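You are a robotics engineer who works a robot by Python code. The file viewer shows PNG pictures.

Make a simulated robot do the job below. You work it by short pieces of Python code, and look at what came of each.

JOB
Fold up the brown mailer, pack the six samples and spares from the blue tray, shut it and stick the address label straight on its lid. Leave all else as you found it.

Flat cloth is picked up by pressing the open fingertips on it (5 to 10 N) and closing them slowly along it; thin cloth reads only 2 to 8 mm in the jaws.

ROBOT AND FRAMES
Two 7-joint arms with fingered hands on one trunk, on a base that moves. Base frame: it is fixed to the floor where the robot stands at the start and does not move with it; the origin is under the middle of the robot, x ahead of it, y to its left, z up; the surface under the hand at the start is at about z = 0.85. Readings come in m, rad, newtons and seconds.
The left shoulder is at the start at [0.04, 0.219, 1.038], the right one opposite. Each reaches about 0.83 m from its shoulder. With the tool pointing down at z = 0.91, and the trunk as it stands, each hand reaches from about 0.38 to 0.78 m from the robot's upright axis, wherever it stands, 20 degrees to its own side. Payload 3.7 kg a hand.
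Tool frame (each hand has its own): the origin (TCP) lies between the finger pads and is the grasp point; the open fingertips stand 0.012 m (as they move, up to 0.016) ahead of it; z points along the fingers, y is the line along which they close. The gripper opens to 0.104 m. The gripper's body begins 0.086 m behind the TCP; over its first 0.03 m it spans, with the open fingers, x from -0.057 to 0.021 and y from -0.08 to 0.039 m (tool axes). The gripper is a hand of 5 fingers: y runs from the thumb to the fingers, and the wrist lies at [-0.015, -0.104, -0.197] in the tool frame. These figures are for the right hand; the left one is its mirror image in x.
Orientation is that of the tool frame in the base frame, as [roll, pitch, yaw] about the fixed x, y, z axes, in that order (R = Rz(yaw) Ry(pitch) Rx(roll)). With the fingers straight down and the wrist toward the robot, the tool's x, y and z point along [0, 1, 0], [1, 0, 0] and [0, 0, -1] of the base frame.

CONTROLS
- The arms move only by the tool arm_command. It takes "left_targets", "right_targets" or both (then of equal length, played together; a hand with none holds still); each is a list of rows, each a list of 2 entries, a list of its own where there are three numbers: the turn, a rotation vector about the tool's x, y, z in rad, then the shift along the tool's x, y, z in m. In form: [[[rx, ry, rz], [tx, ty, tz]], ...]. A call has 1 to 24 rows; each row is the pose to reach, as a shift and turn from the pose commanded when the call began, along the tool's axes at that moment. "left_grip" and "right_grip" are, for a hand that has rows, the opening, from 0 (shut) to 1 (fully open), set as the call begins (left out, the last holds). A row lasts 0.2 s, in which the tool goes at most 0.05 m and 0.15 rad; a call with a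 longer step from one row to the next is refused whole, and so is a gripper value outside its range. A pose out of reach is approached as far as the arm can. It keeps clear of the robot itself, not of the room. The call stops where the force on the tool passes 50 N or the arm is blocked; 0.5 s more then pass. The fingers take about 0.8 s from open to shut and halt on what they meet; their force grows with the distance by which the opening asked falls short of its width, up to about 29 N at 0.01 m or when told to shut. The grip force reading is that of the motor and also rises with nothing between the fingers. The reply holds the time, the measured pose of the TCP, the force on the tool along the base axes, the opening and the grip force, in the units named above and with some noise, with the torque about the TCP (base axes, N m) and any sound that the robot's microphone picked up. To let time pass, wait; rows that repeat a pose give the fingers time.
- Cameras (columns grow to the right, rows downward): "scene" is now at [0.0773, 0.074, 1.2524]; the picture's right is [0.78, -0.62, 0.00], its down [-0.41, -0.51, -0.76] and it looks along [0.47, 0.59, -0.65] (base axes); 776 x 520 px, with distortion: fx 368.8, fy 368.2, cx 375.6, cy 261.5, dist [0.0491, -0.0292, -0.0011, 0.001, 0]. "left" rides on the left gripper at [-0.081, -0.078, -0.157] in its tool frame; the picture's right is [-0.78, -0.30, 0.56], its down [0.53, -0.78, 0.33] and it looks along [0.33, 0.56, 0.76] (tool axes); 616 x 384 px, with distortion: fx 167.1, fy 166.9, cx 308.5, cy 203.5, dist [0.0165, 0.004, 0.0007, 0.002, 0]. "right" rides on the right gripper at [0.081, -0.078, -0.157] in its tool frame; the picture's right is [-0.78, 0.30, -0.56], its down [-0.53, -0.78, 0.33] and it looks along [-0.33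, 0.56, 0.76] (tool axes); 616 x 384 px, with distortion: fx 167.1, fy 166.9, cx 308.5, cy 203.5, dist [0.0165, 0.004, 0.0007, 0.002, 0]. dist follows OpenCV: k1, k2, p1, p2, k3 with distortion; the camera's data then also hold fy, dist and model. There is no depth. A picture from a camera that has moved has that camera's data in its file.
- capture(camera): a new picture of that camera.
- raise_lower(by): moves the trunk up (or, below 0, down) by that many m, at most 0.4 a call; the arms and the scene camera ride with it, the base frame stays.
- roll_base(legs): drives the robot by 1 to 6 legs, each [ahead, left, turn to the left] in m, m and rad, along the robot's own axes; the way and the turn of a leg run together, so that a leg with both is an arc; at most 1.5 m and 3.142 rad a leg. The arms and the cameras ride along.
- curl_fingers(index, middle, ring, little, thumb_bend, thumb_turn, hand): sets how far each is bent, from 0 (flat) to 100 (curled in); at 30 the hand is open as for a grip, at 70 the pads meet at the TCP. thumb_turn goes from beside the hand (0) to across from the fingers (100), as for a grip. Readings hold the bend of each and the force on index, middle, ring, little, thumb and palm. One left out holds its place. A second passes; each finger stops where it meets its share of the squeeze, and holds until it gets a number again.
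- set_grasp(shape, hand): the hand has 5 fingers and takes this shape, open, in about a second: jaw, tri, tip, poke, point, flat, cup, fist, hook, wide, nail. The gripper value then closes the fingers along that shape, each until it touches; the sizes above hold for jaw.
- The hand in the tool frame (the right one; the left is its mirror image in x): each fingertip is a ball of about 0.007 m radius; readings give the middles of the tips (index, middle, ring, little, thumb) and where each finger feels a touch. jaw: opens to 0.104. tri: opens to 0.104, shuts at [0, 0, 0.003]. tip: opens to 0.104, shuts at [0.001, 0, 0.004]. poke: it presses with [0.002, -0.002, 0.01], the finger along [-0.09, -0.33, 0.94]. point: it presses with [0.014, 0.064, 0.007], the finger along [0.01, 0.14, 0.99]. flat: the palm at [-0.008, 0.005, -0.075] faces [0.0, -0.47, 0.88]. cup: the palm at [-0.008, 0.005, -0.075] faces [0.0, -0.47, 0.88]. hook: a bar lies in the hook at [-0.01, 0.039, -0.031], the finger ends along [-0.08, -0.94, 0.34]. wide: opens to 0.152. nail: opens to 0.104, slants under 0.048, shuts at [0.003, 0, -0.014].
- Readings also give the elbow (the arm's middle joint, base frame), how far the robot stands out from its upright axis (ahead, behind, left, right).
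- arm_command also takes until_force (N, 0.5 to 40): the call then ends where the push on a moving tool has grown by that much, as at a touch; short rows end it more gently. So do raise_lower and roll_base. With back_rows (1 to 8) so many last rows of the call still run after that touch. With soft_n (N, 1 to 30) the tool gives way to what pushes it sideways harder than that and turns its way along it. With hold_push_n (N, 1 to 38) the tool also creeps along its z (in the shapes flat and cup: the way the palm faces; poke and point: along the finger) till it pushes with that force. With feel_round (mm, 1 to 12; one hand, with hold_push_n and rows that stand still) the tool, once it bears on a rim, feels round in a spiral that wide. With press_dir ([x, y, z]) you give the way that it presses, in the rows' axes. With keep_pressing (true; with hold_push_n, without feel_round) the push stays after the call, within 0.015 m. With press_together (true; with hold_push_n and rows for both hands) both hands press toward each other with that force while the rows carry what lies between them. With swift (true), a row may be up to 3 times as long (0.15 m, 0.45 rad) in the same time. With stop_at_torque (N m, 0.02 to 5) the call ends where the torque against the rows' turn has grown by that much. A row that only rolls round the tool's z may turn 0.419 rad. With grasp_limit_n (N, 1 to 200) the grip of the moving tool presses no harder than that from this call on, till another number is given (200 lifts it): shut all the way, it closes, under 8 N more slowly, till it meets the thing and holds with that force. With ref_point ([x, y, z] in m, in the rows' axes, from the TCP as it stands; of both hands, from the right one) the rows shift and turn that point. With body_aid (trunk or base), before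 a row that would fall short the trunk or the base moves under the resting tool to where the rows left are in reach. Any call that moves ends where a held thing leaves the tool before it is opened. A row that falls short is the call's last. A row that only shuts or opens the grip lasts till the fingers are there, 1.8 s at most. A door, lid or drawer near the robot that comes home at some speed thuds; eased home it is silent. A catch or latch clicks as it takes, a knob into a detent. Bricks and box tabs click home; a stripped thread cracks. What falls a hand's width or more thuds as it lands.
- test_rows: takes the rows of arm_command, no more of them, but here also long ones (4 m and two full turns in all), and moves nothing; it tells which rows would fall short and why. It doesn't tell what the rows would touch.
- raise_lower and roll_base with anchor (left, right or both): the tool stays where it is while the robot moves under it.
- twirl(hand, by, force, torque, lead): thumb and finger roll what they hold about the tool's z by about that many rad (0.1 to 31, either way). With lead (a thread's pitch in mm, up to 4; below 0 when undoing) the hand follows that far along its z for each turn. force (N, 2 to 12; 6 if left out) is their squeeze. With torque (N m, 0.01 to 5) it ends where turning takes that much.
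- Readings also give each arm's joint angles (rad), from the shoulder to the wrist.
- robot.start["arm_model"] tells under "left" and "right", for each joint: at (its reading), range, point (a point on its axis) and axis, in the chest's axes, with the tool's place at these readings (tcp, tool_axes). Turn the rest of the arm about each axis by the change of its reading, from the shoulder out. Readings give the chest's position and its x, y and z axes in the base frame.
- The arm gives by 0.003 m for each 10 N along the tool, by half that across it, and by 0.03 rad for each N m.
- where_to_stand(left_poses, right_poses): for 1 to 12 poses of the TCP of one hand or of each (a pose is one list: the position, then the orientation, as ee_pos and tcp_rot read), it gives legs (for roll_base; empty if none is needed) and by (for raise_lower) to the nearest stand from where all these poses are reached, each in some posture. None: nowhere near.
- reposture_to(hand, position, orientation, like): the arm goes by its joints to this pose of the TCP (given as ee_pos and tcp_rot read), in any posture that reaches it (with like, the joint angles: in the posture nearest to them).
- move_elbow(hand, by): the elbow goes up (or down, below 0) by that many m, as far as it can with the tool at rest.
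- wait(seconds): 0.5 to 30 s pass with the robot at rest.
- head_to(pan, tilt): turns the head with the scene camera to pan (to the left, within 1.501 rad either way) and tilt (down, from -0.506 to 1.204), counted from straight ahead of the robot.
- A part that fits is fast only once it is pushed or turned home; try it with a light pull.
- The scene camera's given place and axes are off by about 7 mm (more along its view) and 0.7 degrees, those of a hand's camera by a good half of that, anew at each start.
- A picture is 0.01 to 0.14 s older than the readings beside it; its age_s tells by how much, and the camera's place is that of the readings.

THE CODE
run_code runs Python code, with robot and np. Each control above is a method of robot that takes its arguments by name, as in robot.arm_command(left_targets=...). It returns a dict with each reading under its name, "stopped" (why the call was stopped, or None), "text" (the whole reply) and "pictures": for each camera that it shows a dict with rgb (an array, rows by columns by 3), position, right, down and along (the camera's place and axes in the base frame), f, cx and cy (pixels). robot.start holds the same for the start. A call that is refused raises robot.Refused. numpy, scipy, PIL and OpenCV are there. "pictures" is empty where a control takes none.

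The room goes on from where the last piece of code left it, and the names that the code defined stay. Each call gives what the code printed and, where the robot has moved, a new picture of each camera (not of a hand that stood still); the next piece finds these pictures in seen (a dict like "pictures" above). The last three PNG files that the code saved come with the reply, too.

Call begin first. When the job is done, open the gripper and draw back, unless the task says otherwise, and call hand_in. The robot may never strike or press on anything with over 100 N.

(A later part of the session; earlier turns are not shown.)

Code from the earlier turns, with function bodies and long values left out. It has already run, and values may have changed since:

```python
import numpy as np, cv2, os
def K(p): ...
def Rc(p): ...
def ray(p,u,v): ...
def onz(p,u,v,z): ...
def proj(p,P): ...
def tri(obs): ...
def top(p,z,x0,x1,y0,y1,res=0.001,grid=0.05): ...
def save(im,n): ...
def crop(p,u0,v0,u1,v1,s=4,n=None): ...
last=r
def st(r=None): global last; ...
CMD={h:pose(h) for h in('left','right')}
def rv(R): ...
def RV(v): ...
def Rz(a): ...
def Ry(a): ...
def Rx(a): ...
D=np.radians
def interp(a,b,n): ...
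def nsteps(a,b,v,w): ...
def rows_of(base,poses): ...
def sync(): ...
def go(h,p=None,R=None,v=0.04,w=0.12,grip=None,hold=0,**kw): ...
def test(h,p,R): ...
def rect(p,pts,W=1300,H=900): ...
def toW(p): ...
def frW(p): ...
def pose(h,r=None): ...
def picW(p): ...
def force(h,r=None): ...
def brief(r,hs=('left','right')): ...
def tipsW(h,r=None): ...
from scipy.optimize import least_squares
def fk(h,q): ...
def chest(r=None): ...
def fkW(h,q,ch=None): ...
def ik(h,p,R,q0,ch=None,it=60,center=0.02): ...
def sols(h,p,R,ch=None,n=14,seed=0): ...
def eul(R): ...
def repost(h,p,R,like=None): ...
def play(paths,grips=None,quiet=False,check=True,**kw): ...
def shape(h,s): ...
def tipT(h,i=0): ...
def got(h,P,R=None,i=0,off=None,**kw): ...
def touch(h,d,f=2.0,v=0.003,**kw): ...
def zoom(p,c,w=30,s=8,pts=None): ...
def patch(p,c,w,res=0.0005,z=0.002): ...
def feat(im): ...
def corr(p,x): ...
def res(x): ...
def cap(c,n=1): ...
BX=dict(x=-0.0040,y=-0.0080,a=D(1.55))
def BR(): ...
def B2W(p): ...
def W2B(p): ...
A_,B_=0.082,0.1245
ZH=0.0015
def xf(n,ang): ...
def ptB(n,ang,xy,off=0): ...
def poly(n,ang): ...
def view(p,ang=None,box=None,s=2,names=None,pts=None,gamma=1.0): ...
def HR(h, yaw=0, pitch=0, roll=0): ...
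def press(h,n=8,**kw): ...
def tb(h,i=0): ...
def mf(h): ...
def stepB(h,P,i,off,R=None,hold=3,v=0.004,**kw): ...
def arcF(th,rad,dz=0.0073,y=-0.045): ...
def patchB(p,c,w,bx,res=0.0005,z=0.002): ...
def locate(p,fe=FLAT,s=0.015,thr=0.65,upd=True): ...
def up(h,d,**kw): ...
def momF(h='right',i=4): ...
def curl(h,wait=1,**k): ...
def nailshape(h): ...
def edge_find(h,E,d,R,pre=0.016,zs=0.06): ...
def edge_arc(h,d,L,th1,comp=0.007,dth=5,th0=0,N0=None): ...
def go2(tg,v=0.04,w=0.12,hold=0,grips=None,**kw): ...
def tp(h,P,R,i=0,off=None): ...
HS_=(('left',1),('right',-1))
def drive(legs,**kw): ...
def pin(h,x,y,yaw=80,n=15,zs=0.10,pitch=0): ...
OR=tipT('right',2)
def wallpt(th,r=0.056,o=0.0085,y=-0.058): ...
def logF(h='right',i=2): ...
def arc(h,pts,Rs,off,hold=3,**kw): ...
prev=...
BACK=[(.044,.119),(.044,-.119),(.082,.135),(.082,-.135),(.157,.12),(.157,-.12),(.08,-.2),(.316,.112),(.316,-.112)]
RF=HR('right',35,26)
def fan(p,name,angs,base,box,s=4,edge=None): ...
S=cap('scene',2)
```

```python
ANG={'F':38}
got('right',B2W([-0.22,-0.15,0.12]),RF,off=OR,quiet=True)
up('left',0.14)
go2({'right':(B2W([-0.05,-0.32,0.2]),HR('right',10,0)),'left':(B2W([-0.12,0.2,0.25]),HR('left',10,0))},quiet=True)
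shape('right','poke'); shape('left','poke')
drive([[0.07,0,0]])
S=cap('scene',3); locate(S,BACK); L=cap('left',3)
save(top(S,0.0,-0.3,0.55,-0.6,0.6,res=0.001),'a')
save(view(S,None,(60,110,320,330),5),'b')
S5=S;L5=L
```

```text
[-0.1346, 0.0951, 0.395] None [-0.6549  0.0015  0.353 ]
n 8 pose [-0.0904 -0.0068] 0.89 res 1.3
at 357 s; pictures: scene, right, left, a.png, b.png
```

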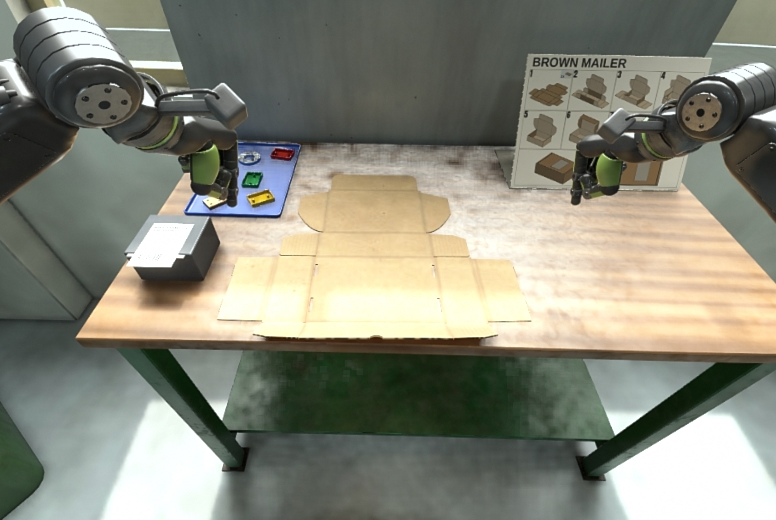

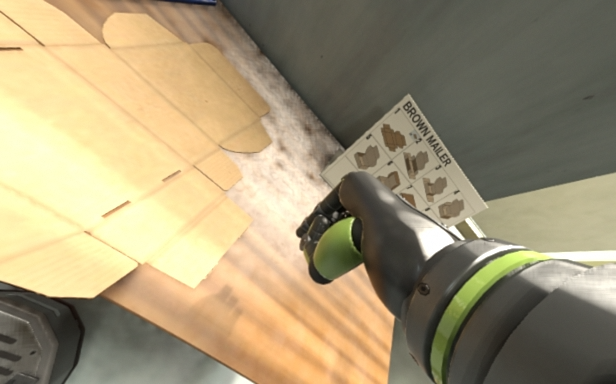

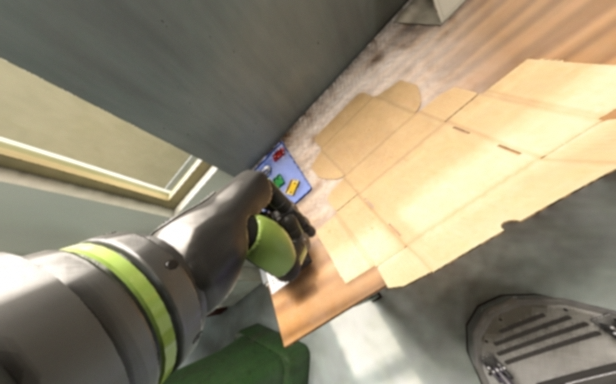

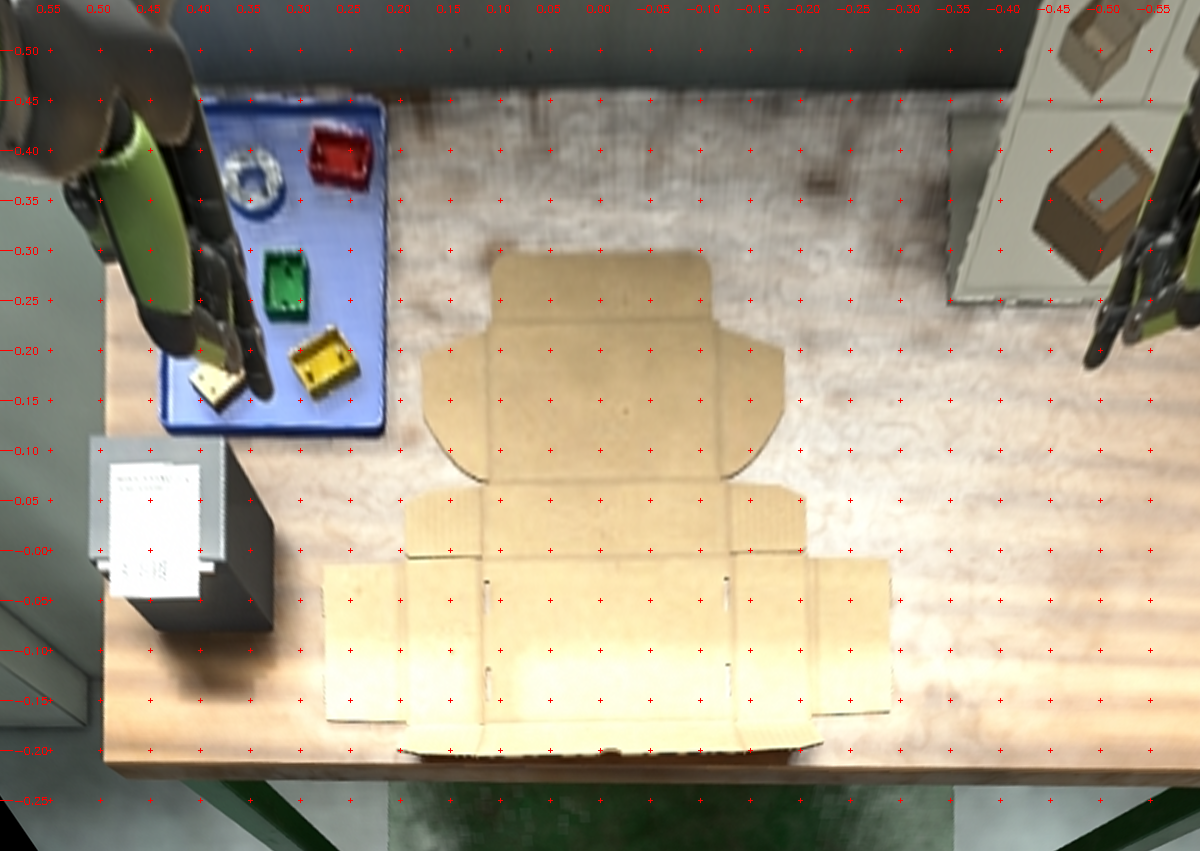

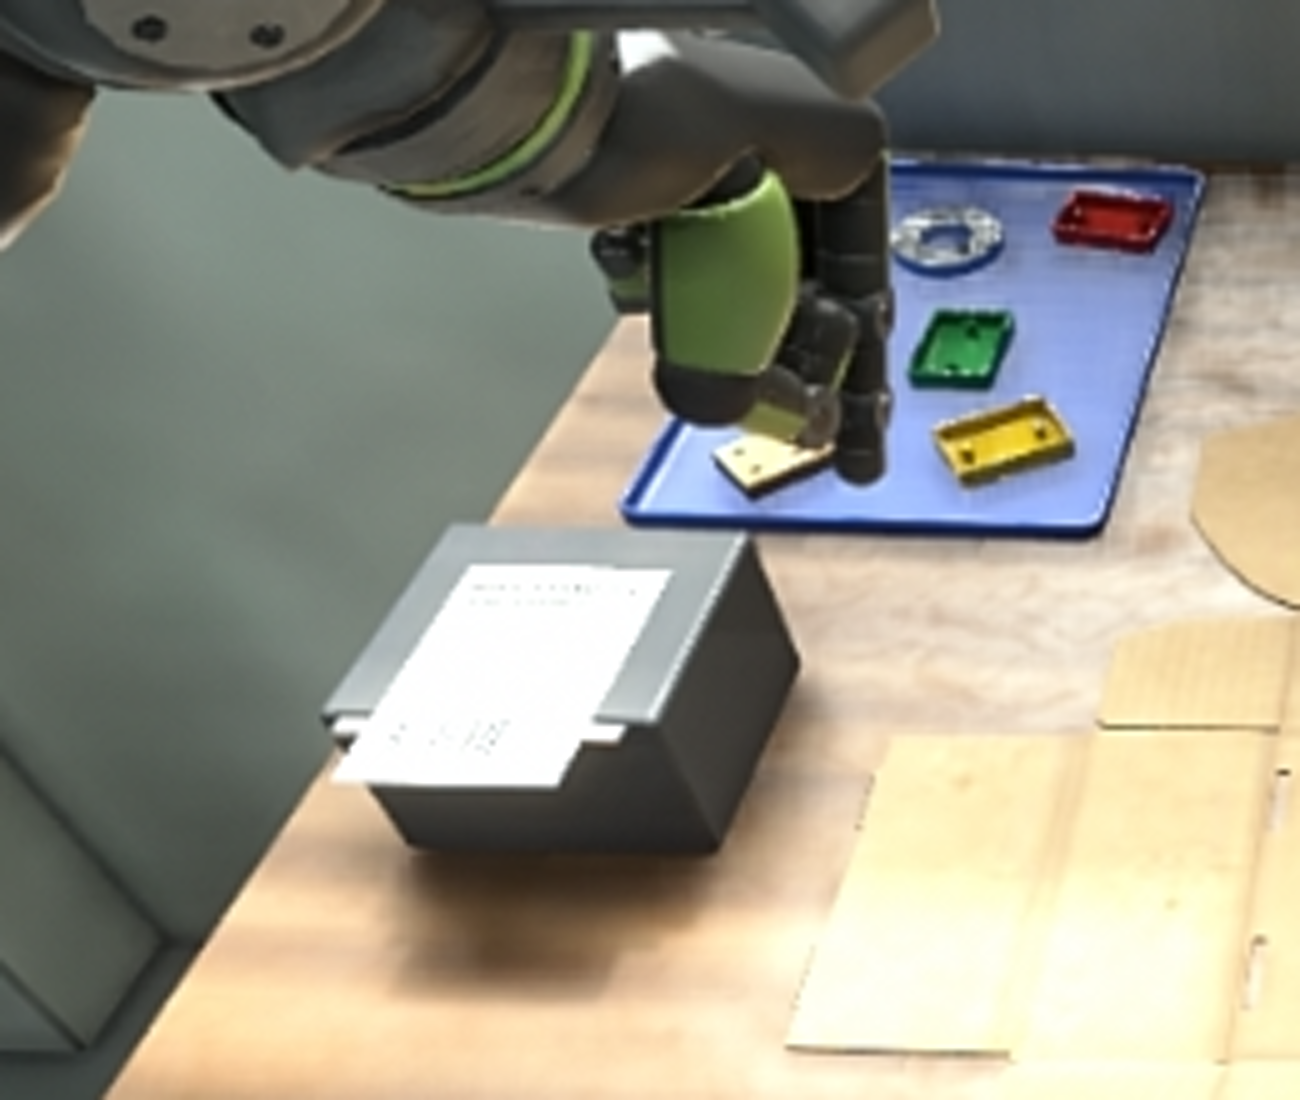

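```python
def setdown(h,P,R,i=0,zs=0.10,z1=0.022,dz=0.0):
    off=tipT(h,i)
    got(h,B2W([P[0],P[1],zs]),R,off=off,quiet=True)
    got(h,B2W([P[0],P[1],z1]),R,off=off,quiet=True)
    r=touch(h,[0,0,-z1+0.002],1.5,v=0.002,quiet=True); print(h,tb(h,i),bool(r['stopped']),r.get(h+'_touch'))
    if dz: up(h,dz,check=False)
def turn(P,deg,cont,yaws,step=2.5,shift=(0,0)):
    # cont: hand -> contact point of the fingertip centre in blank axes
    P=np.array([P[0],P[1],0.]); n=int(np.ceil(abs(deg)/step)); paths={}
    for h,c in cont.items():
        p0,R0_=CMD[h]; off=tipT(h); t0=p0+R0_@off; c0=B2W([c[0],c[1],0]); c0[2]=t0[2]
        ps=[(c0-R0_@off,R0_)]
        for k in range(1,n+1):
            R=Rz(D(yaws[h])*k/n)@R0_; t=P+Rz(D(deg)*k/n)@(c0-P)+np.r_[shift,0]*k/n; ps.append((t-R@off,R))
        paths[h]=ps+[ps[-1]]
    r=play(paths)
    c=P+Rz(D(deg))@(np.array([BX['x'],BX['y'],0])-P); BX.update(x=c[0]+shift[0],y=c[1]+shift[1],a=BX['a']+D(deg))
    return r
setdown('right',(0.093,-0.228),HR('right',15,18))
setdown('left',(-0.094,0.235),HR('left',5,0))
PV=(-0.128,-0.007)
r=turn(PV,-45,{'right':(0.0835,-0.228),'left':(-0.082,0.235)},{'right':0,'left':-40})
S=cap('scene',2); locate(S,BACK,s=0.025)
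print(tb('left'),tb('right'))
save(view(S,ANG,(150,130,650,450),3),'a')
```

```text
right [ 0.0924 -0.2281  0.0059] True [[0.0039, 0.0014, 0.0102], None, None, None, None]
left [-0.096   0.2371  0.0088] True [[-0.0049, 0.0029, 0.0104], None, None, None, None]
  R p [-0.2005 -0.2575  0.0096] F [ 0.7 -0.8  1.3] gap 0.0001 ff [0.8, 0.1, 0.0, 0.0, 0.1, 0.1]
  L p [0.0049 0.1921 0.011 ] F [-0.8  1.1  3.6] gap 0.0002 ff [3.4, 0.1, 0.0, 0.1, 0.0, 0.0]
n 7 pose [-0.0856 -0.0206] -44.85 res 2.1
[-0.0844  0.2128  0.0072] [ 0.0827 -0.2486  0.0072]
at 373 s; pictures: scene, right, left, a.png
```

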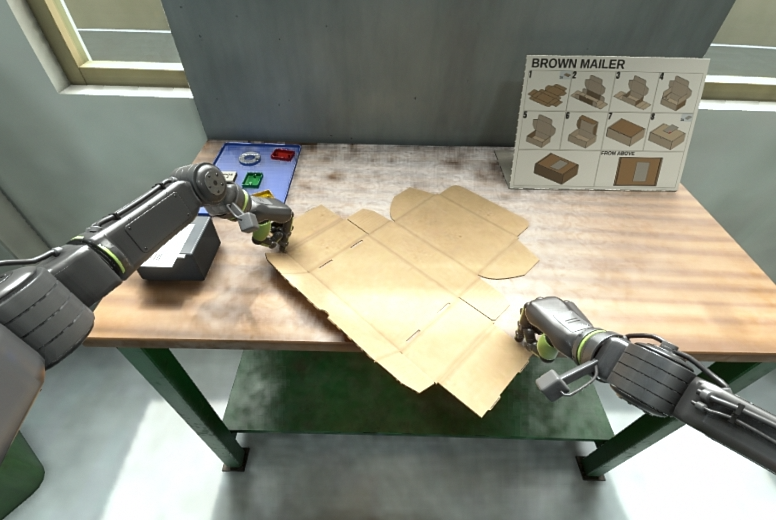

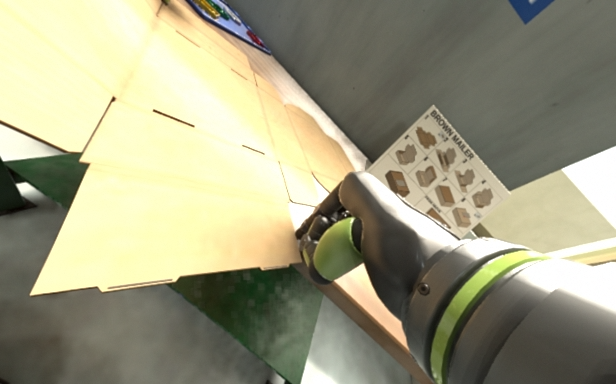

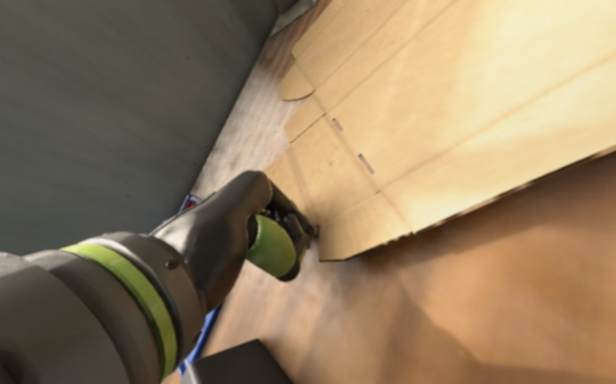

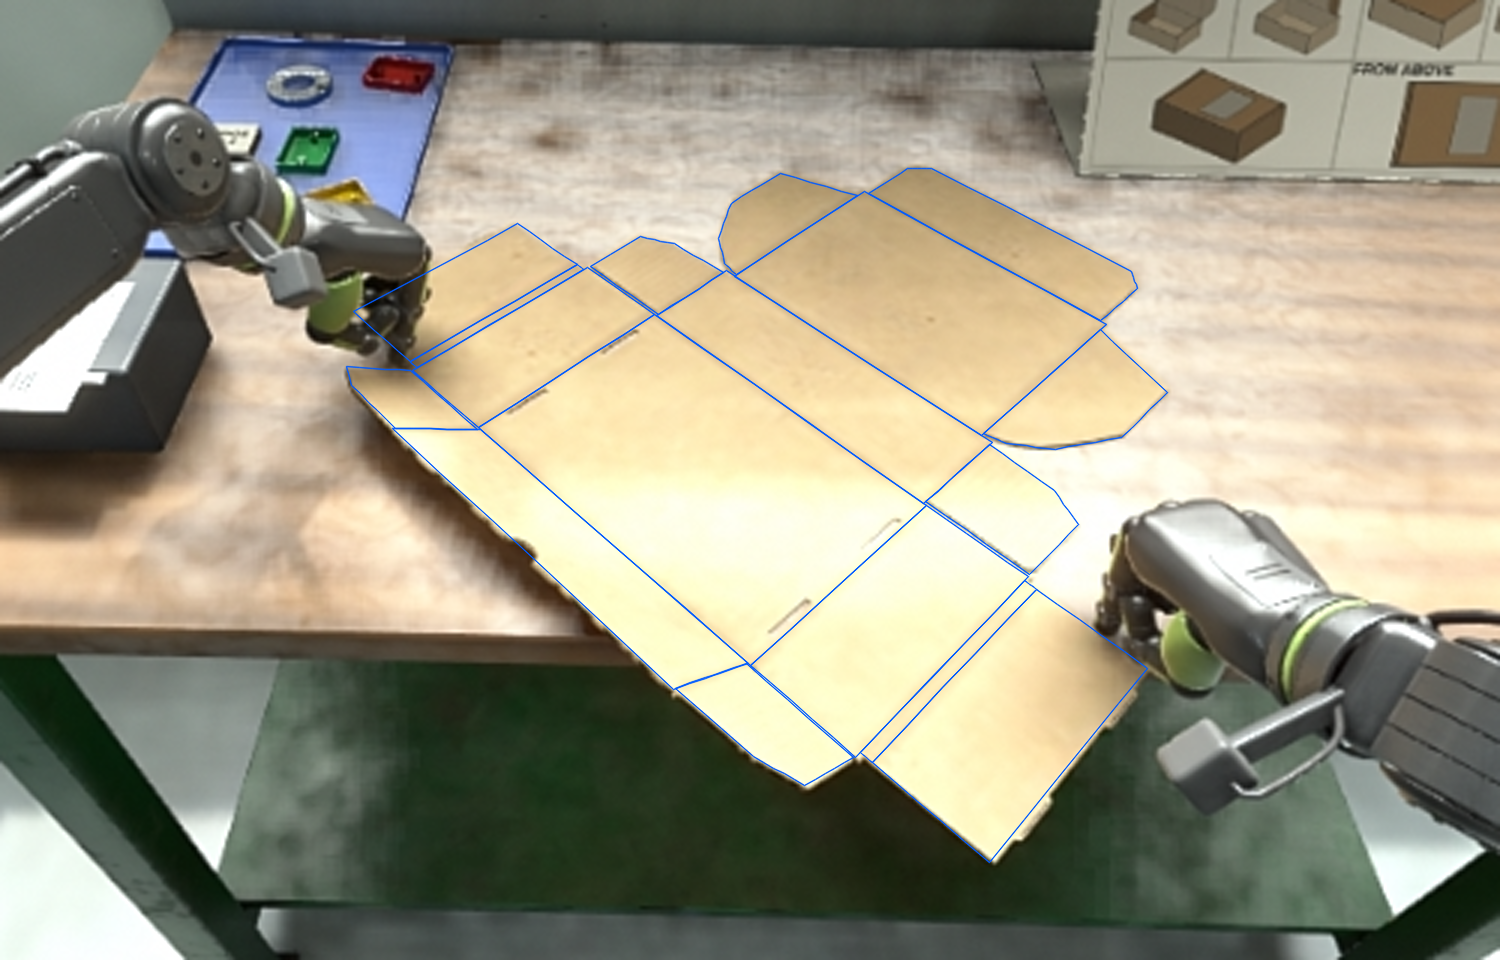

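```python
up('left',0.0007,check=False)
r=turn((BX['x'],BX['y']),-12,{'right':(0.0835,-0.235),'left':(-0.083,0.209)},{'right':20,'left':-8},shift=(-0.012,-0.004))
print(tipsW('right')[0])
S=cap('scene',2); locate(S,BACK,s=0.02); print(tb('left'),tb('right'))
save(view(S,ANG,(150,130,650,450),3),'a')
```

```text
Traceback (most recent call last):
  File "code43", line 3, in <module>
    r=turn((BX['x'],BX['y']),-12,{'right':(0.0835,-0.235),'left':(-0.083,0.209)},{'right':20,'left':-8},shift=(-0.012,-0.004))
  File "code42", line 17, in turn
    r=play(paths)
  File "code12", line 14, in play
    if 'fall short' in t: raise RuntimeError(t)
                          ^^^^^^^^^^^^^^^^^^^^^
RuntimeError: left hand would fall short: row 6, 7 (row 6: the arm is stretched; short by 0.006 m and 0.017 rad; the last pose is in reach with the trunk moved by -0.05 m; with body_aid the robot looks for a place from which the rows are in reach)
left fingertips at the last pose, as now bent (base frame): [[0.444, 0.504, 0.858], [0.444, 0.517, 0.908], [0.449, 0.532, 0.916], [0.454, 0.543, 0.922], [0.438, 0.503, 0.902]]
right fingertips at the last pose, as now bent (base frame): [[0.33, 0.044, 0.856], [0.33, 0.023, 0.902], [0.341, 0.009, 0.91], [0.349, 0.0, 0.915], [0.319, 0.033, 0.897]]
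at 373 s; pictures: scene
```

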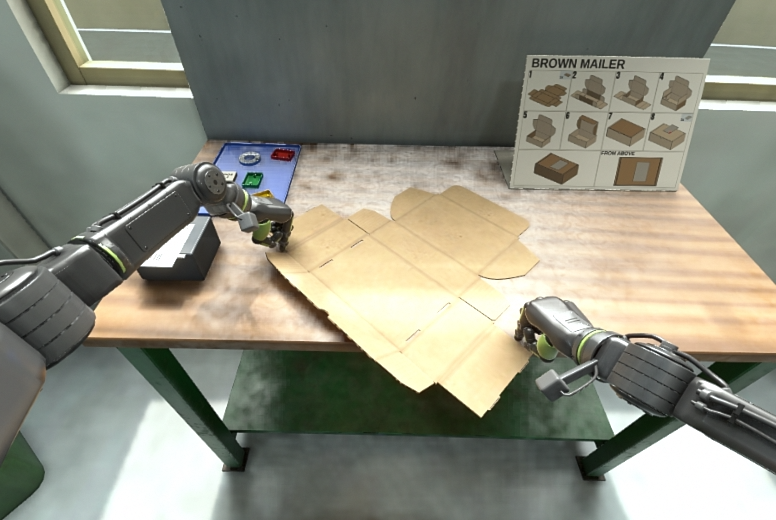

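```python
go2({h:(CMD[h][0]+[0,0,0.05],None) for h,s in HS_},quiet=True)
go2({'left':(CMD['left'][0]+[-0.05,0,0.02],None),'right':(CMD['right'][0]+[-0.05,0,0],None)},quiet=True)
drive([[0.05,0,0]])
def WRt(h,yaw=0,pitch=0,roll=0): return BR().T@HR(h,yaw,pitch,roll)
for h,P,R in (('left',[0.085,0.047,0.008],WRt('left',30,15)),('right',[-0.345,-0.118,0.0],WRt('right',85,15))):
    print(ik(h,np.array(P)-R@tipT(h),R,last[h+'_joint angles']), test(h,np.array(P)-R@tipT(h),R).split('\n')[0])
S=cap('scene',2); locate(S,BACK,s=0.02)
```

```text
[-0.0914, 0.1103, 0.394] None [-0.6048  0.0012  0.3536]
(array([ 1.0653,  0.274 , -1.1561,  0.9427,  0.931 , -0.5766,  0.125 ]), np.float64(3.2286365727814965e-16), np.float64(0.6753886360862449)) every row is in reach
(array([ 0.5307,  1.2089, -1.172 ,  2.2613,  1.5678, -0.5792, -0.8362]), np.float64(6.239256769487562e-16), np.float64(0.2519820457810362)) every row is in reach
n 7 pose [-0.085  -0.0212] -45.01 res 1.8
at 377 s; pictures: scene, right, left
```

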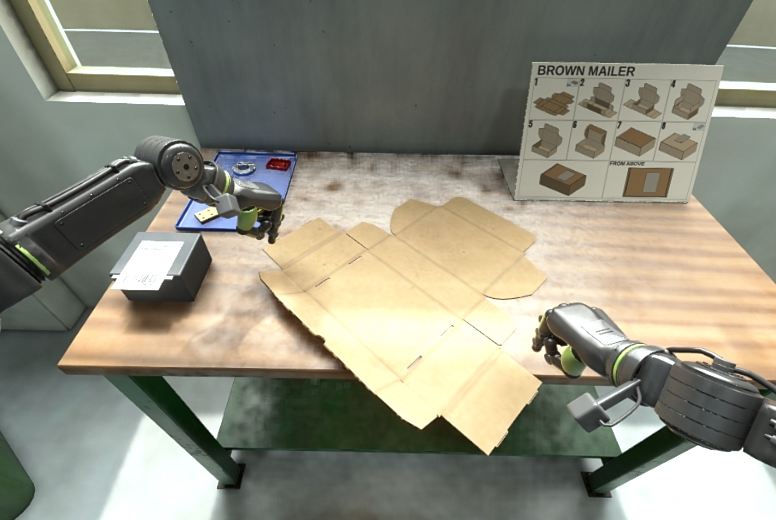

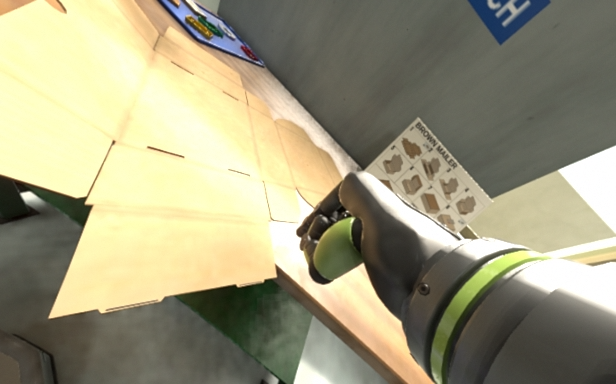

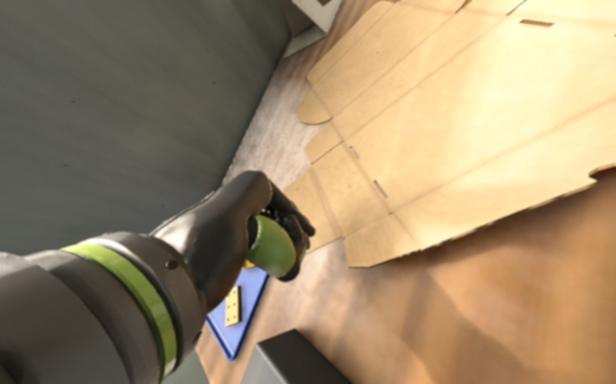

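```python
setdown('left',(-0.091,0.216),WRt('left',35,8),zs=0.06,dz=0.0003)
setdown('right',(0.092,-0.232),WRt('right',40,15),zs=0.06)
r=turn((BX['x'],BX['y']),-14,{'right':(0.0835,-0.232),'left':(-0.083,0.209)},{'right':15,'left':0},shift=(-0.012,-0.004))
print(tipsW('right')[0])
S=cap('scene',2); locate(S,BACK,s=0.02); print(tb('left'),tb('right'))
```

```text
left [-0.0915  0.2146  0.0081] True None
right [ 0.0927 -0.2325  0.0065] True [[0.0053, 0.0026, 0.0113], None, None, None, None]
  R p [-0.2541 -0.2184  0.0097] F [-0.4 -0.   0.9] gap 0.0001 ff [0.1, 0.1, 0.0, 0.0, 0.0, 0.0]
  L p [0.0382 0.1583 0.0095] F [-1.3  1.   0.4] gap 0.0002 ff [0.8, 0.0, 0.0, 0.0, 0.0, 0.0]
[-0.2551 -0.2163  0.0065]
n 5 pose [-0.0965 -0.0247] -59.23 res 16.9
[-0.0861  0.2066  0.0065] [ 0.0835 -0.2343  0.0065]
at 389 s; pictures: scene, right, left
```

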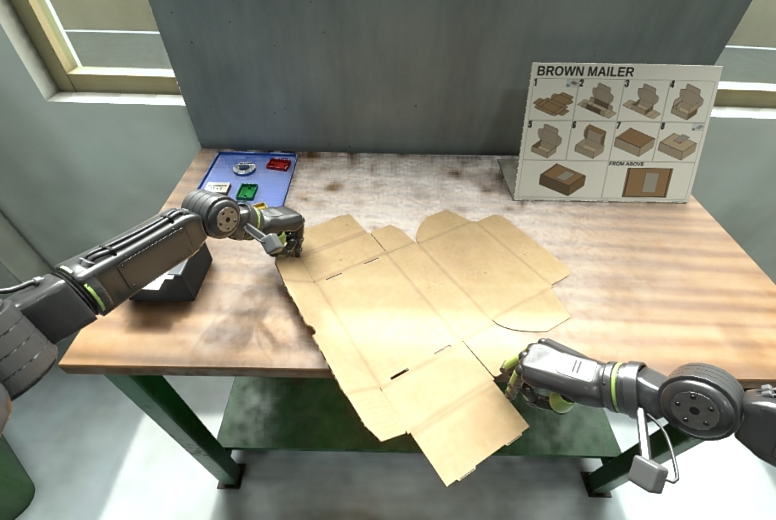

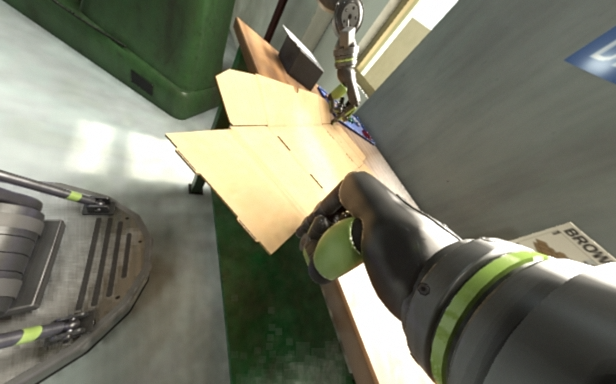

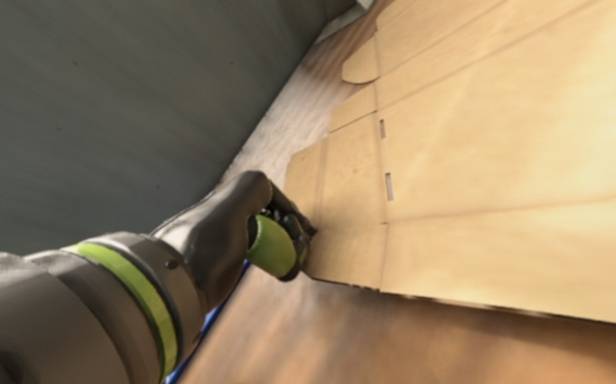

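```python
go('right',CMD['right'][0]+BR()@[0.003,0,0],quiet=True); up('right',-0.007)
r=turn((BX['x'],BX['y']),-31,{'right':(0.0855,-0.228),'left':(-0.084,0.208)},{'right':30,'left':3},shift=(-0.027,-0.008))
S=cap('scene',2); locate(S,BACK,s=0.012); print(tb('left'),tb('right'))
save(view(S,ANG,(200,160,700,520),3),'a')
```

```text
R p [-0.3525 -0.1184  0.0019] F [ 0.2  0.5 -1.1] gap 0.0001 ff [0.2, 0.1, 0.1, 0.0, 0.0, 0.0]
  L p [0.0854 0.0506 0.0105] F [0.3 0.5 0.7] gap 0.0002 ff [0.9, 0.0, 0.0, 0.0, 0.0, 0.1]
too few 1
[-0.082   0.2083  0.0077] [ 0.0853 -0.2306 -0.0013]
at 394 s; pictures: scene, right, left, a.png
```

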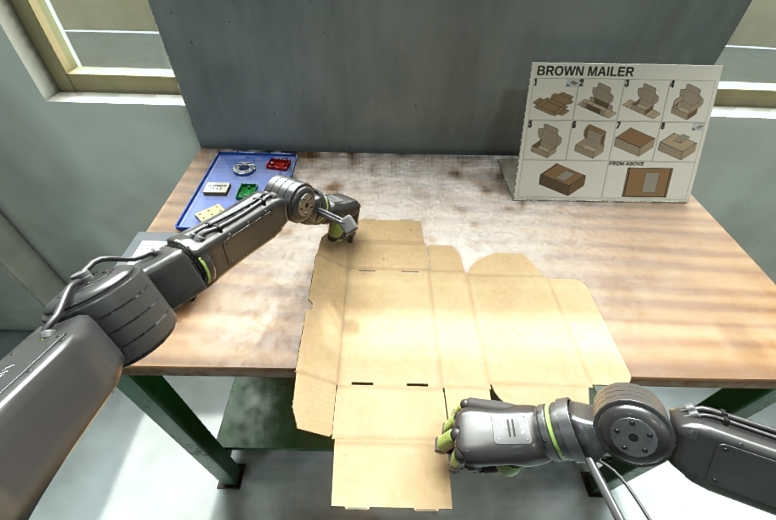

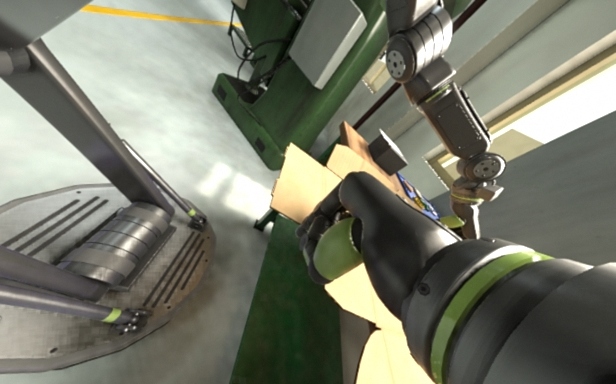

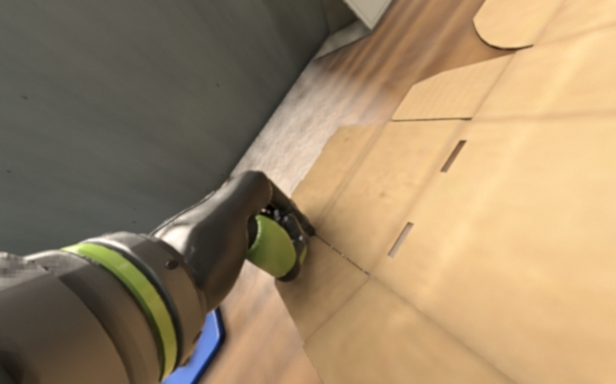

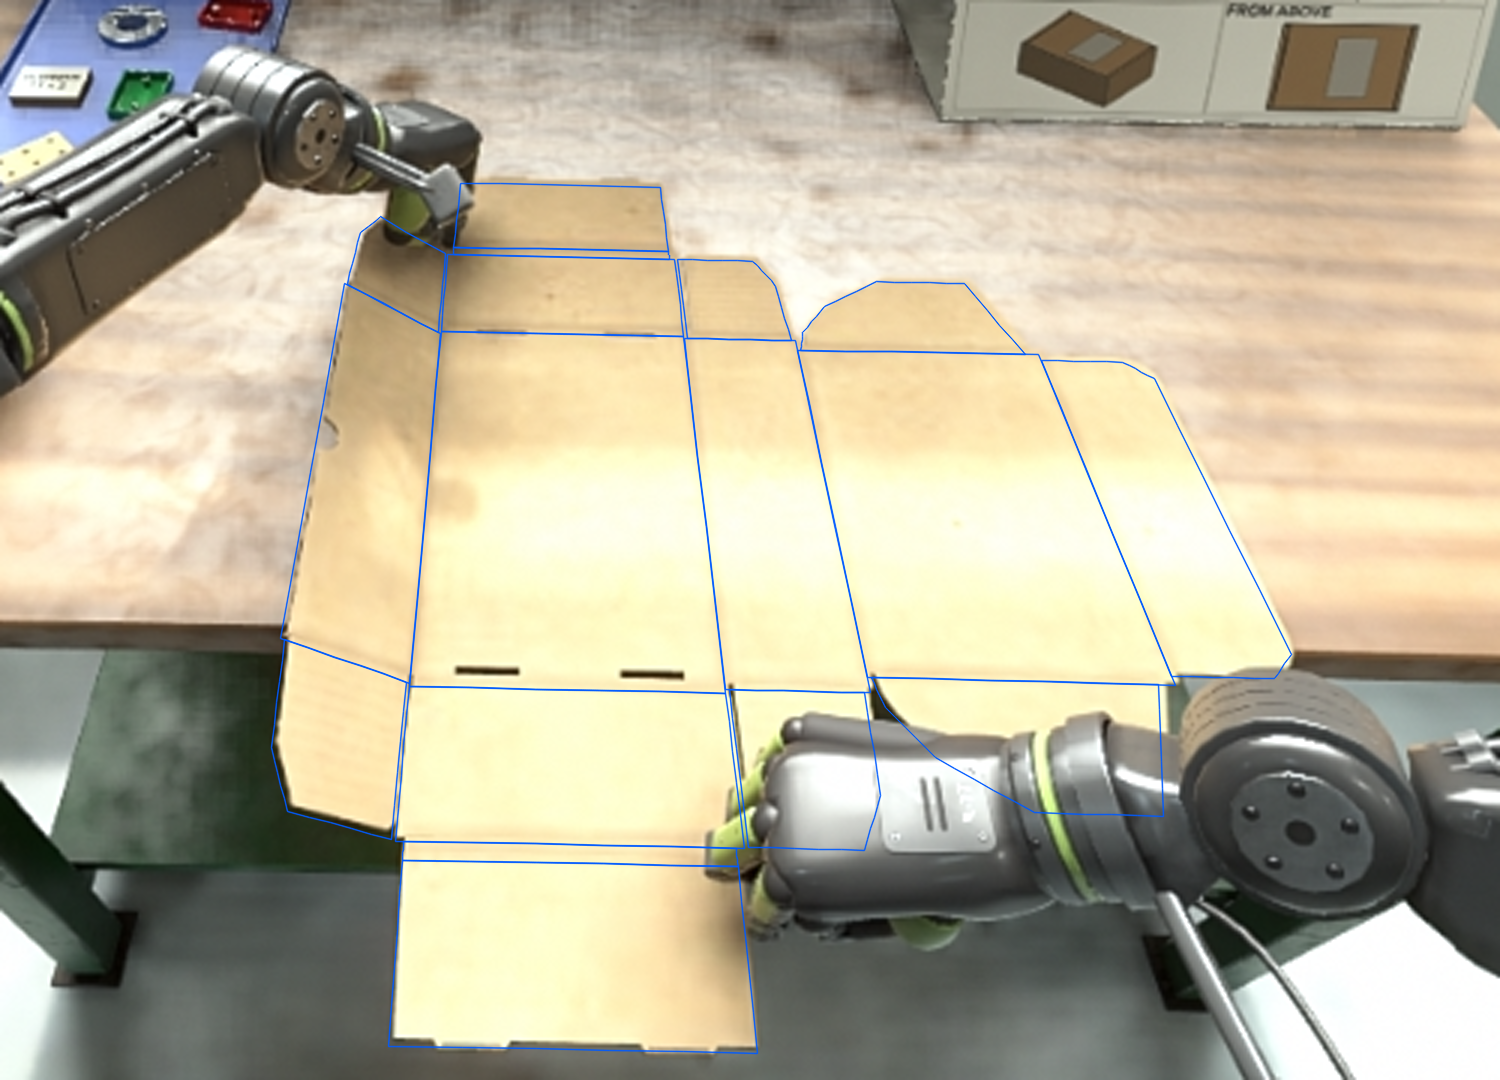

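```python
go2({'left':(CMD['left'][0]+[0,0.003,0.10],None),'right':(CMD['right'][0]+[0,-0.01,0.10],None)},quiet=True)
go2({'left':(np.array([-0.13,0.15,0.16]),WRt('left',70,10)),'right':(np.array([-0.33,-0.40,0.10]),WRt('right',50,20))},quiet=True)
drive([[-0.085,0,0]])
shape('left','flat'); shape('right','flat'); st(robot.wait(seconds=1))
def fitB(obs,p,z=0.003):
    a=np.array([o[0] for o in obs]); b=np.array([onz(p,*o[1],z)[:2] for o in obs])
    so=least_squares(lambda x:((a@Rz(x[2])[:2,:2].T+x[:2]-b)*1000).ravel(),[BX['x'],BX['y'],BX['a']])
    BX.update(x=so.x[0],y=so.x[1],a=so.x[2]); print(so.x[:2],np.degrees(so.x[2]),so.fun.round(1))
RL=WRt('left',82,8)
got('left',B2W([0.02,-0.03,0.08]),RL,i=1,quiet=True)
got('left',B2W([0.02,-0.03,0.02]),RL,i=1,quiet=True)
touch('left',[0,0,-0.02],2,v=0.002,quiet=True)
dnv=lambda h:(CMD[h][1].T@[0,0,-1]).tolist()
press('left',14,press_dir=dnv('left')); r=press('left',14,press_dir=dnv('left')); print([tb('left',i) for i in range(5)],r.get('left_touch'))
RF=WRt('right',42,38); OM=tipT('right',1)
got('right',B2W([0.26,-0.24,0.06]),RF,off=OM,quiet=True)
got('right',B2W([0.26,-0.24,-0.025]),RF,off=OM,quiet=True)
print([tb('right',i) for i in range(5)])
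S=cap('scene',2); save(view(S,ANG,(200,130,700,490),3,pts=tipsW('right')),'a')
```

```text
[-0.1692, 0.079, 0.393] None [-0.6956  0.      0.3553]
  L p [-0.1788  0.0434 -0.0339] F [-1.2  1.9 12.4] gap 0.0957 ff [1.2, 8.9, 2.1, 0.0, 0.1, 0.1]
  L p [-0.1781  0.0433 -0.0325] F [-0.4  0.4 14.7] gap 0.0957 ff [0.0, 11.2, 2.3, 0.0, 0.1, 0.1]
[array([ 0.015 , -0.0542,  0.0137]), array([ 0.0233, -0.0301,  0.0084]), array([ 0.0092, -0.01  ,  0.0083]), array([-0.0161,  0.009 ,  0.0176]), array([-0.0235, -0.0876,  0.0239])] [None, [0.011, 0.1062, -0.016], [0.0333, 0.096, -0.0182], None, None]
Traceback (most recent call last):
  File "code47", line 17, in <module>
    got('right',B2W([0.26,-0.24,0.06]),RF,off=OM,quiet=True)
    ~~~^^^^^^^^^^^^^^^^^^^^^^^^^^^^^^^^^^^^^^^^^^^^^^^^^^^^^
  File "code13", line 7, in got
    return go(h,np.array(P,float)-R@off,R,**kw)
  File "code4", line 42, in go
    return play({h:ps},{h:grip} if grip is not None else None,**kw)
  File "code12", line 14, in play
    if 'fall short' in t: raise RuntimeError(t)
                          ^^^^^^^^^^^^^^^^^^^^^
RuntimeError: right hand would fall short: row 4 (row 4: joint 2, 3 at its end (1 is at the shoulder); short by 0.019 m and 0.052 rad; another posture of the arm reaches the last pose; with body_aid the robot looks for a place from which the rows are in reach)
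right fingertips at the last pose, as now bent (base frame): [[0.226, -0.064, 0.907], [0.25, -0.064, 0.909], [0.266, -0.082, 0.909], [0.275, -0.113, 0.904], [0.179, -0.092, 0.901]]
at 411 s; pictures: scene, right, left
```

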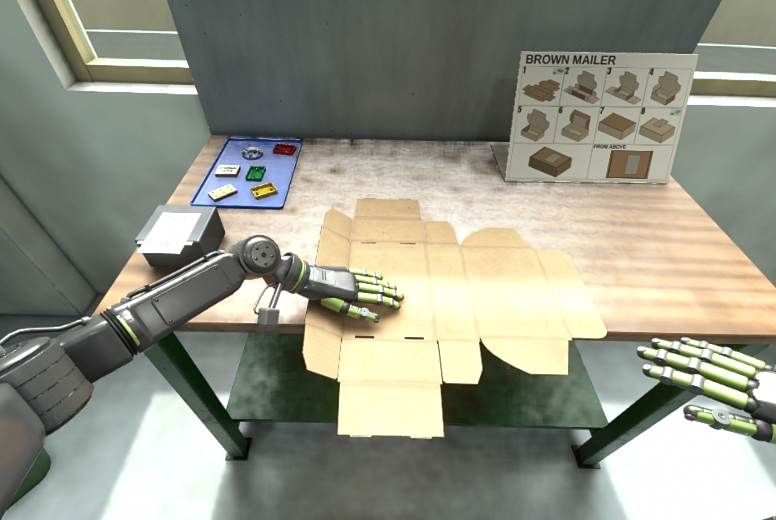

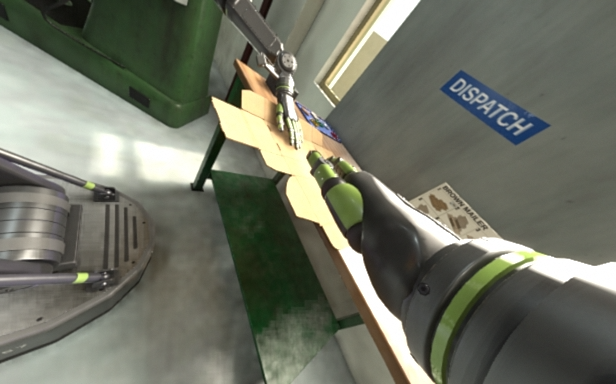

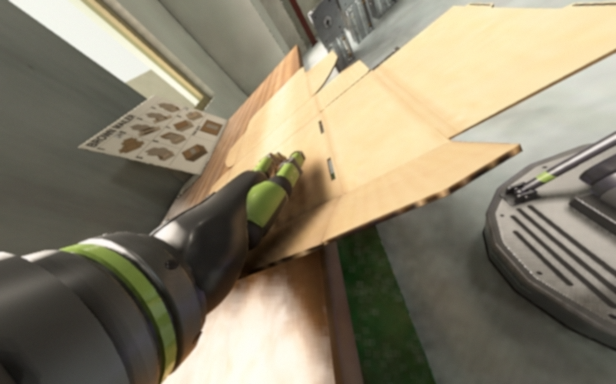

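```python
print(last['right_joint angles'],toW(last['right_elbow']),last['left_joint angles'],toW(last['left_elbow']),chest()[0])
for P in ([0.26,-0.24,0.06],[0.26,-0.24,-0.025],[0.215,-0.112,-0.012]):
    print(P)
    for q,m,e in sols('right',*tp('right',P,RF,off=OM),n=10): print('   ',q.round(2),round(m,2),e.round(2))
```

```text
[1.307, 2.023, -1.784, 2.004, 2.677, -0.773, -1.658] [-0.7751 -0.5119  0.3845] [0.902, 0.483, -1.134, 1.253, 1.686, -0.913, -1.042] [-0.4223  0.3503  0.1809] [-0.6957 -0.0001  0.3547]
[0.26, -0.24, 0.06]
    [ 0.21  1.6  -1.48  1.88  0.89  0.9  -0.01] 0.64 [-0.65 -0.54  0.34]
    [-0.54  0.22  0.76  1.88  1.8  -1.36 -1.49] 0.62 [-0.8  -0.3   0.08]
    [-0.62  0.31  0.68  1.88 -1.24  1.23  1.61] 0.53 [-0.82 -0.33  0.1 ]
    [ 2.72  1.53  2.28  1.88  0.92  0.92 -0.03] 0.25 [-0.65 -0.54  0.35]
[0.26, -0.24, -0.025]
    [ 0.12  1.35 -1.43  1.58  0.83  0.95  0.  ] 0.93 [-0.64 -0.53  0.27]
    [-0.57  0.35  0.51  1.58 -1.16  1.18  1.32] 0.59 [-0.8  -0.34  0.1 ]
    [-0.41  0.14  0.76  1.58  1.7  -1.45 -1.74] 0.54 [-0.77 -0.28  0.06]
    [2.83 1.84 2.26 1.58 0.65 0.87 0.12] 0.14 [-0.68 -0.52  0.25]
[0.215, -0.112, -0.012]
    [ 0.44  1.2  -1.42  1.53  0.77  0.65  0.19] 0.98 [-0.6  -0.51  0.23]
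    [-0.29  0.58  0.08  1.53 -1.07  0.8   1.44] 0.86 [-0.71 -0.4   0.09]
    [-0.08  0.06  0.67  1.53  1.41 -1.39 -1.59] 0.46 [-0.67 -0.25  0.04]
    [ 0.31  1.19 -1.24  1.53 -2.48 -0.62 -2.88] 0.12 [-0.61 -0.51  0.23]
at 411 s; pictures: none, as the robot has not moved
```

```python
QB=np.array([0.4,1.4,-1.45,1.7,0.8,0.8,0.0])
print(CMD['right'][0])
go('right',[-0.36,-0.42,0.20],quiet=True)
repost('right',[-0.38,-0.40,0.16],RF,like=QB)
got('right',B2W([0.26,-0.24,0.06]),RF,off=OM,quiet=True)
got('right',B2W([0.26,-0.24,-0.025]),RF,off=OM,quiet=True)
print([tb('right',i) for i in range(5)],last['right_joint angles'])
S=cap('scene',2); save(view(S,ANG,(200,130,700,490),3,pts=tipsW('right')),'a')
```

```text
[-0.4174 -0.3994  0.1011]
like [ 0.45  2.06 -1.31  1.99  0.63  0.9   0.64] 2.4329817346685353e-16 0.5092272521330248
  R p [-0.3783 -0.4009  0.1599] F [0.4 0.3 0.8] gap 0.096 ff [0.1, 0.0, 0.1, 0.1, 0.1, 0.1]
[0.431, 2.053, -1.297, 1.972, 0.642, 0.915, 0.637]
[array([ 0.2511, -0.2613, -0.0266]), array([ 0.2606, -0.2387, -0.0245]), array([ 0.283 , -0.2306, -0.0257]), array([ 0.3156, -0.2345, -0.029 ]), array([ 0.2592, -0.3158, -0.0327])] [0.328, 1.347, -1.674, 1.569, 0.892, 1.0, -0.017]
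at 419 s; pictures: scene, right, a.png
```

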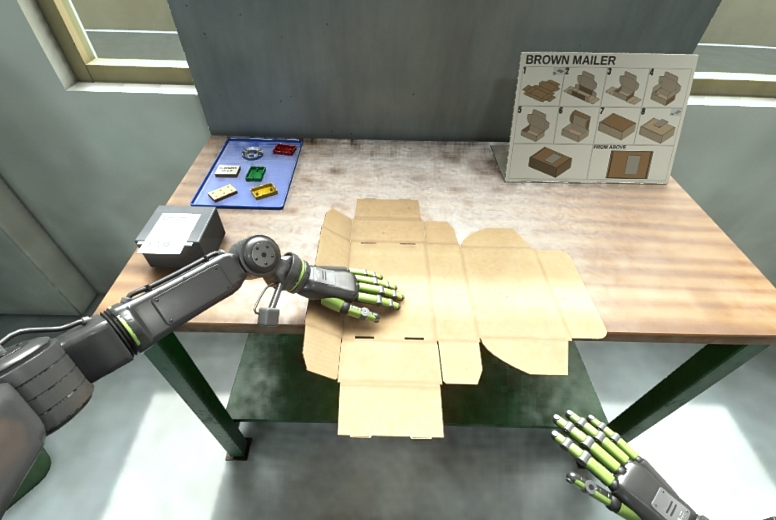

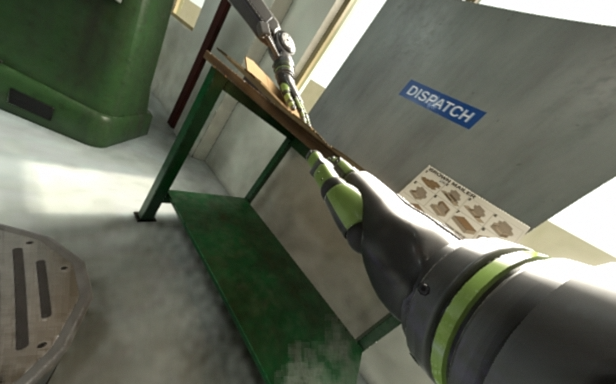

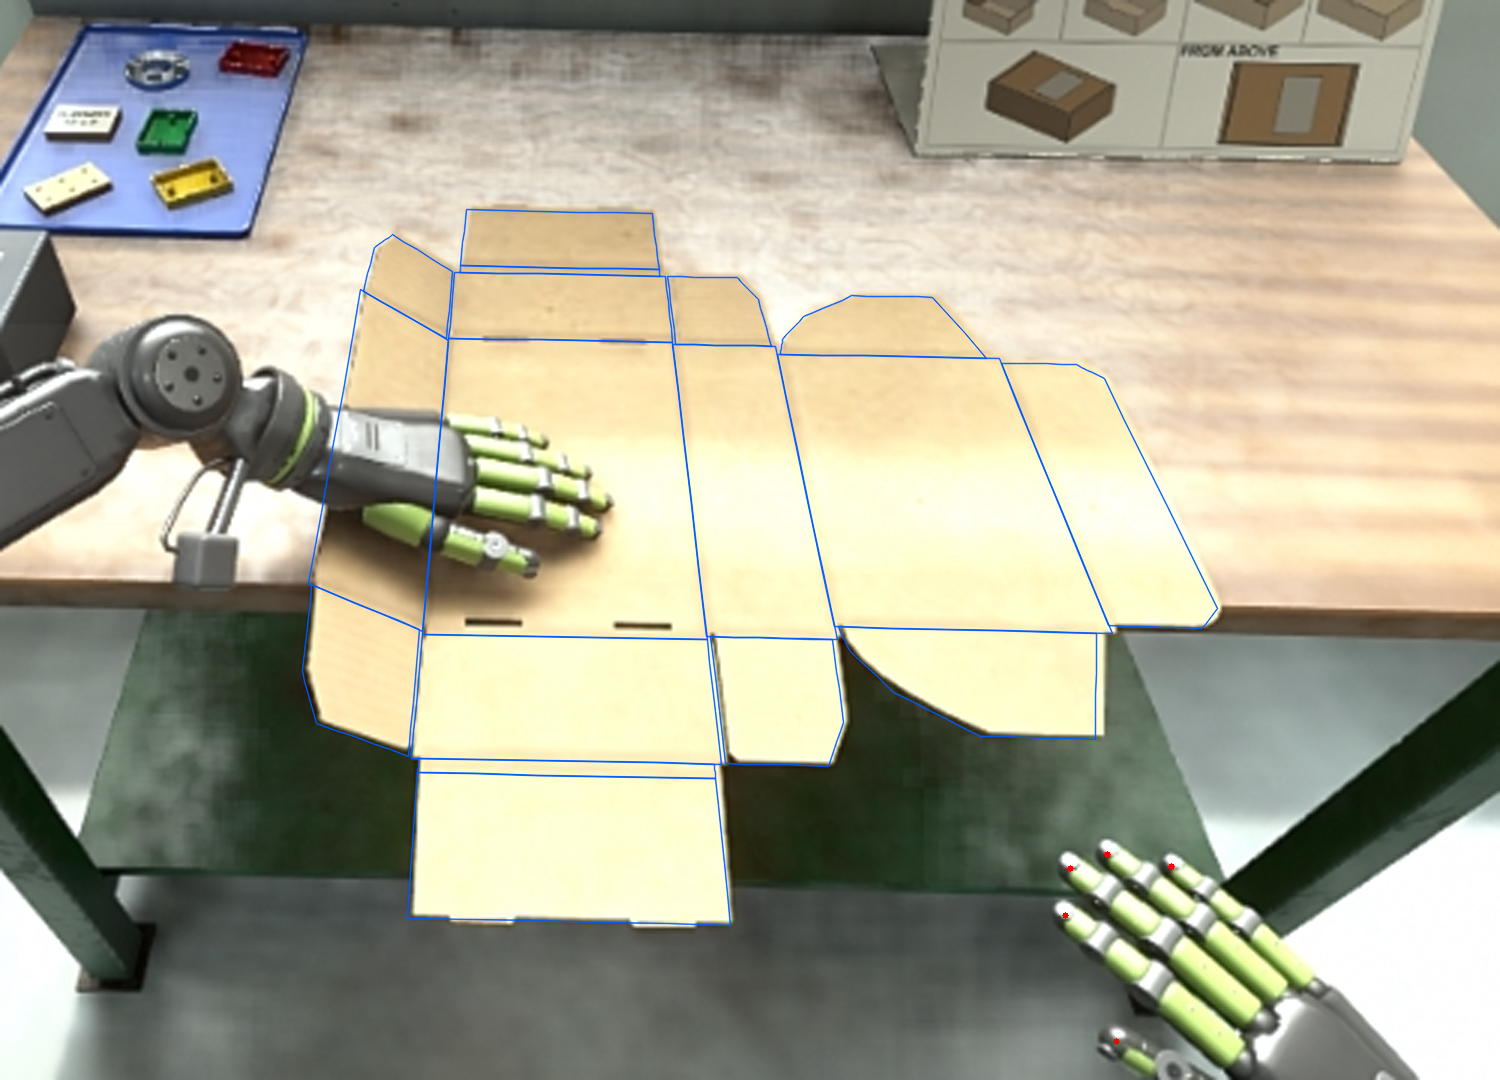

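```python
def backpt(th,r,y,o=0.0085):
    t=D(th); return np.array([A_+r*np.cos(t)+o*np.sin(t),y,ZH+r*np.sin(t)-o*np.cos(t)])
def logB(h='right',i=1):
    t=tb(h,i); f=mf(h); d=t-[A_,0,ZH]; rr=np.hypot(d[0],d[2])
    print('    ang %.0f rad %.4f M %.3f'%(np.degrees(np.arctan2(d[2],d[0])+np.arcsin(0.0085/rr)),rr,(d[2]*f[0]-d[0]*f[2])),f.round(1),last[h+'_finger forces'],'L',mf('left').round(1))
r=got('right',B2W([0.205,-0.122,-0.025]),RF,off=OM,v=0.02,quiet=True,until_force=3); print(tb('right',1),r['stopped'])
I=np.interp
def seg(t0,t1):
    T=np.arange(t0,t1+.1,4)
    pts=[backpt(t,0.123,I(t,[0,18,35,55],[-0.122,-0.122,-0.08,-0.04])) for t in T]
    Rs=[WRt('right',I(t,[0,20,55],[42,42,70]),I(t,[0,20,55],[38,38,28])) for t in T]
    arc('right',pts,Rs,OM); logB()
seg(-4,16); seg(20,36); seg(40,56)
S=cap('scene',2); save(view(S,{'F':38,'B':52,'L':6},(200,90,700,450),3,pts=tipsW('right')),'a')
```

```text
[ 0.205  -0.1217 -0.0249] None
    ang 15 rad 0.1215 M 0.301 [ 0.1 -0.6 -2.5] [0.0, 2.7, 0.0, 0.0, 0.0, 0.0] L [ 0.7  0.  14.3]
    ang 36 rad 0.1245 M 0.320 [ 1.8 -0.  -1.9] [0.0, 2.6, 0.0, 0.1, 0.1, 0.1] L [-0.1 -0.8 13.8]
    ang 56 rad 0.1241 M 0.317 [ 2.2 -0.9 -1.3] [0.0, 2.6, 0.0, 0.0, 0.0, 0.0] L [-0.  -1.  13.3]
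at 431 s; pictures: scene, right, a.png
```

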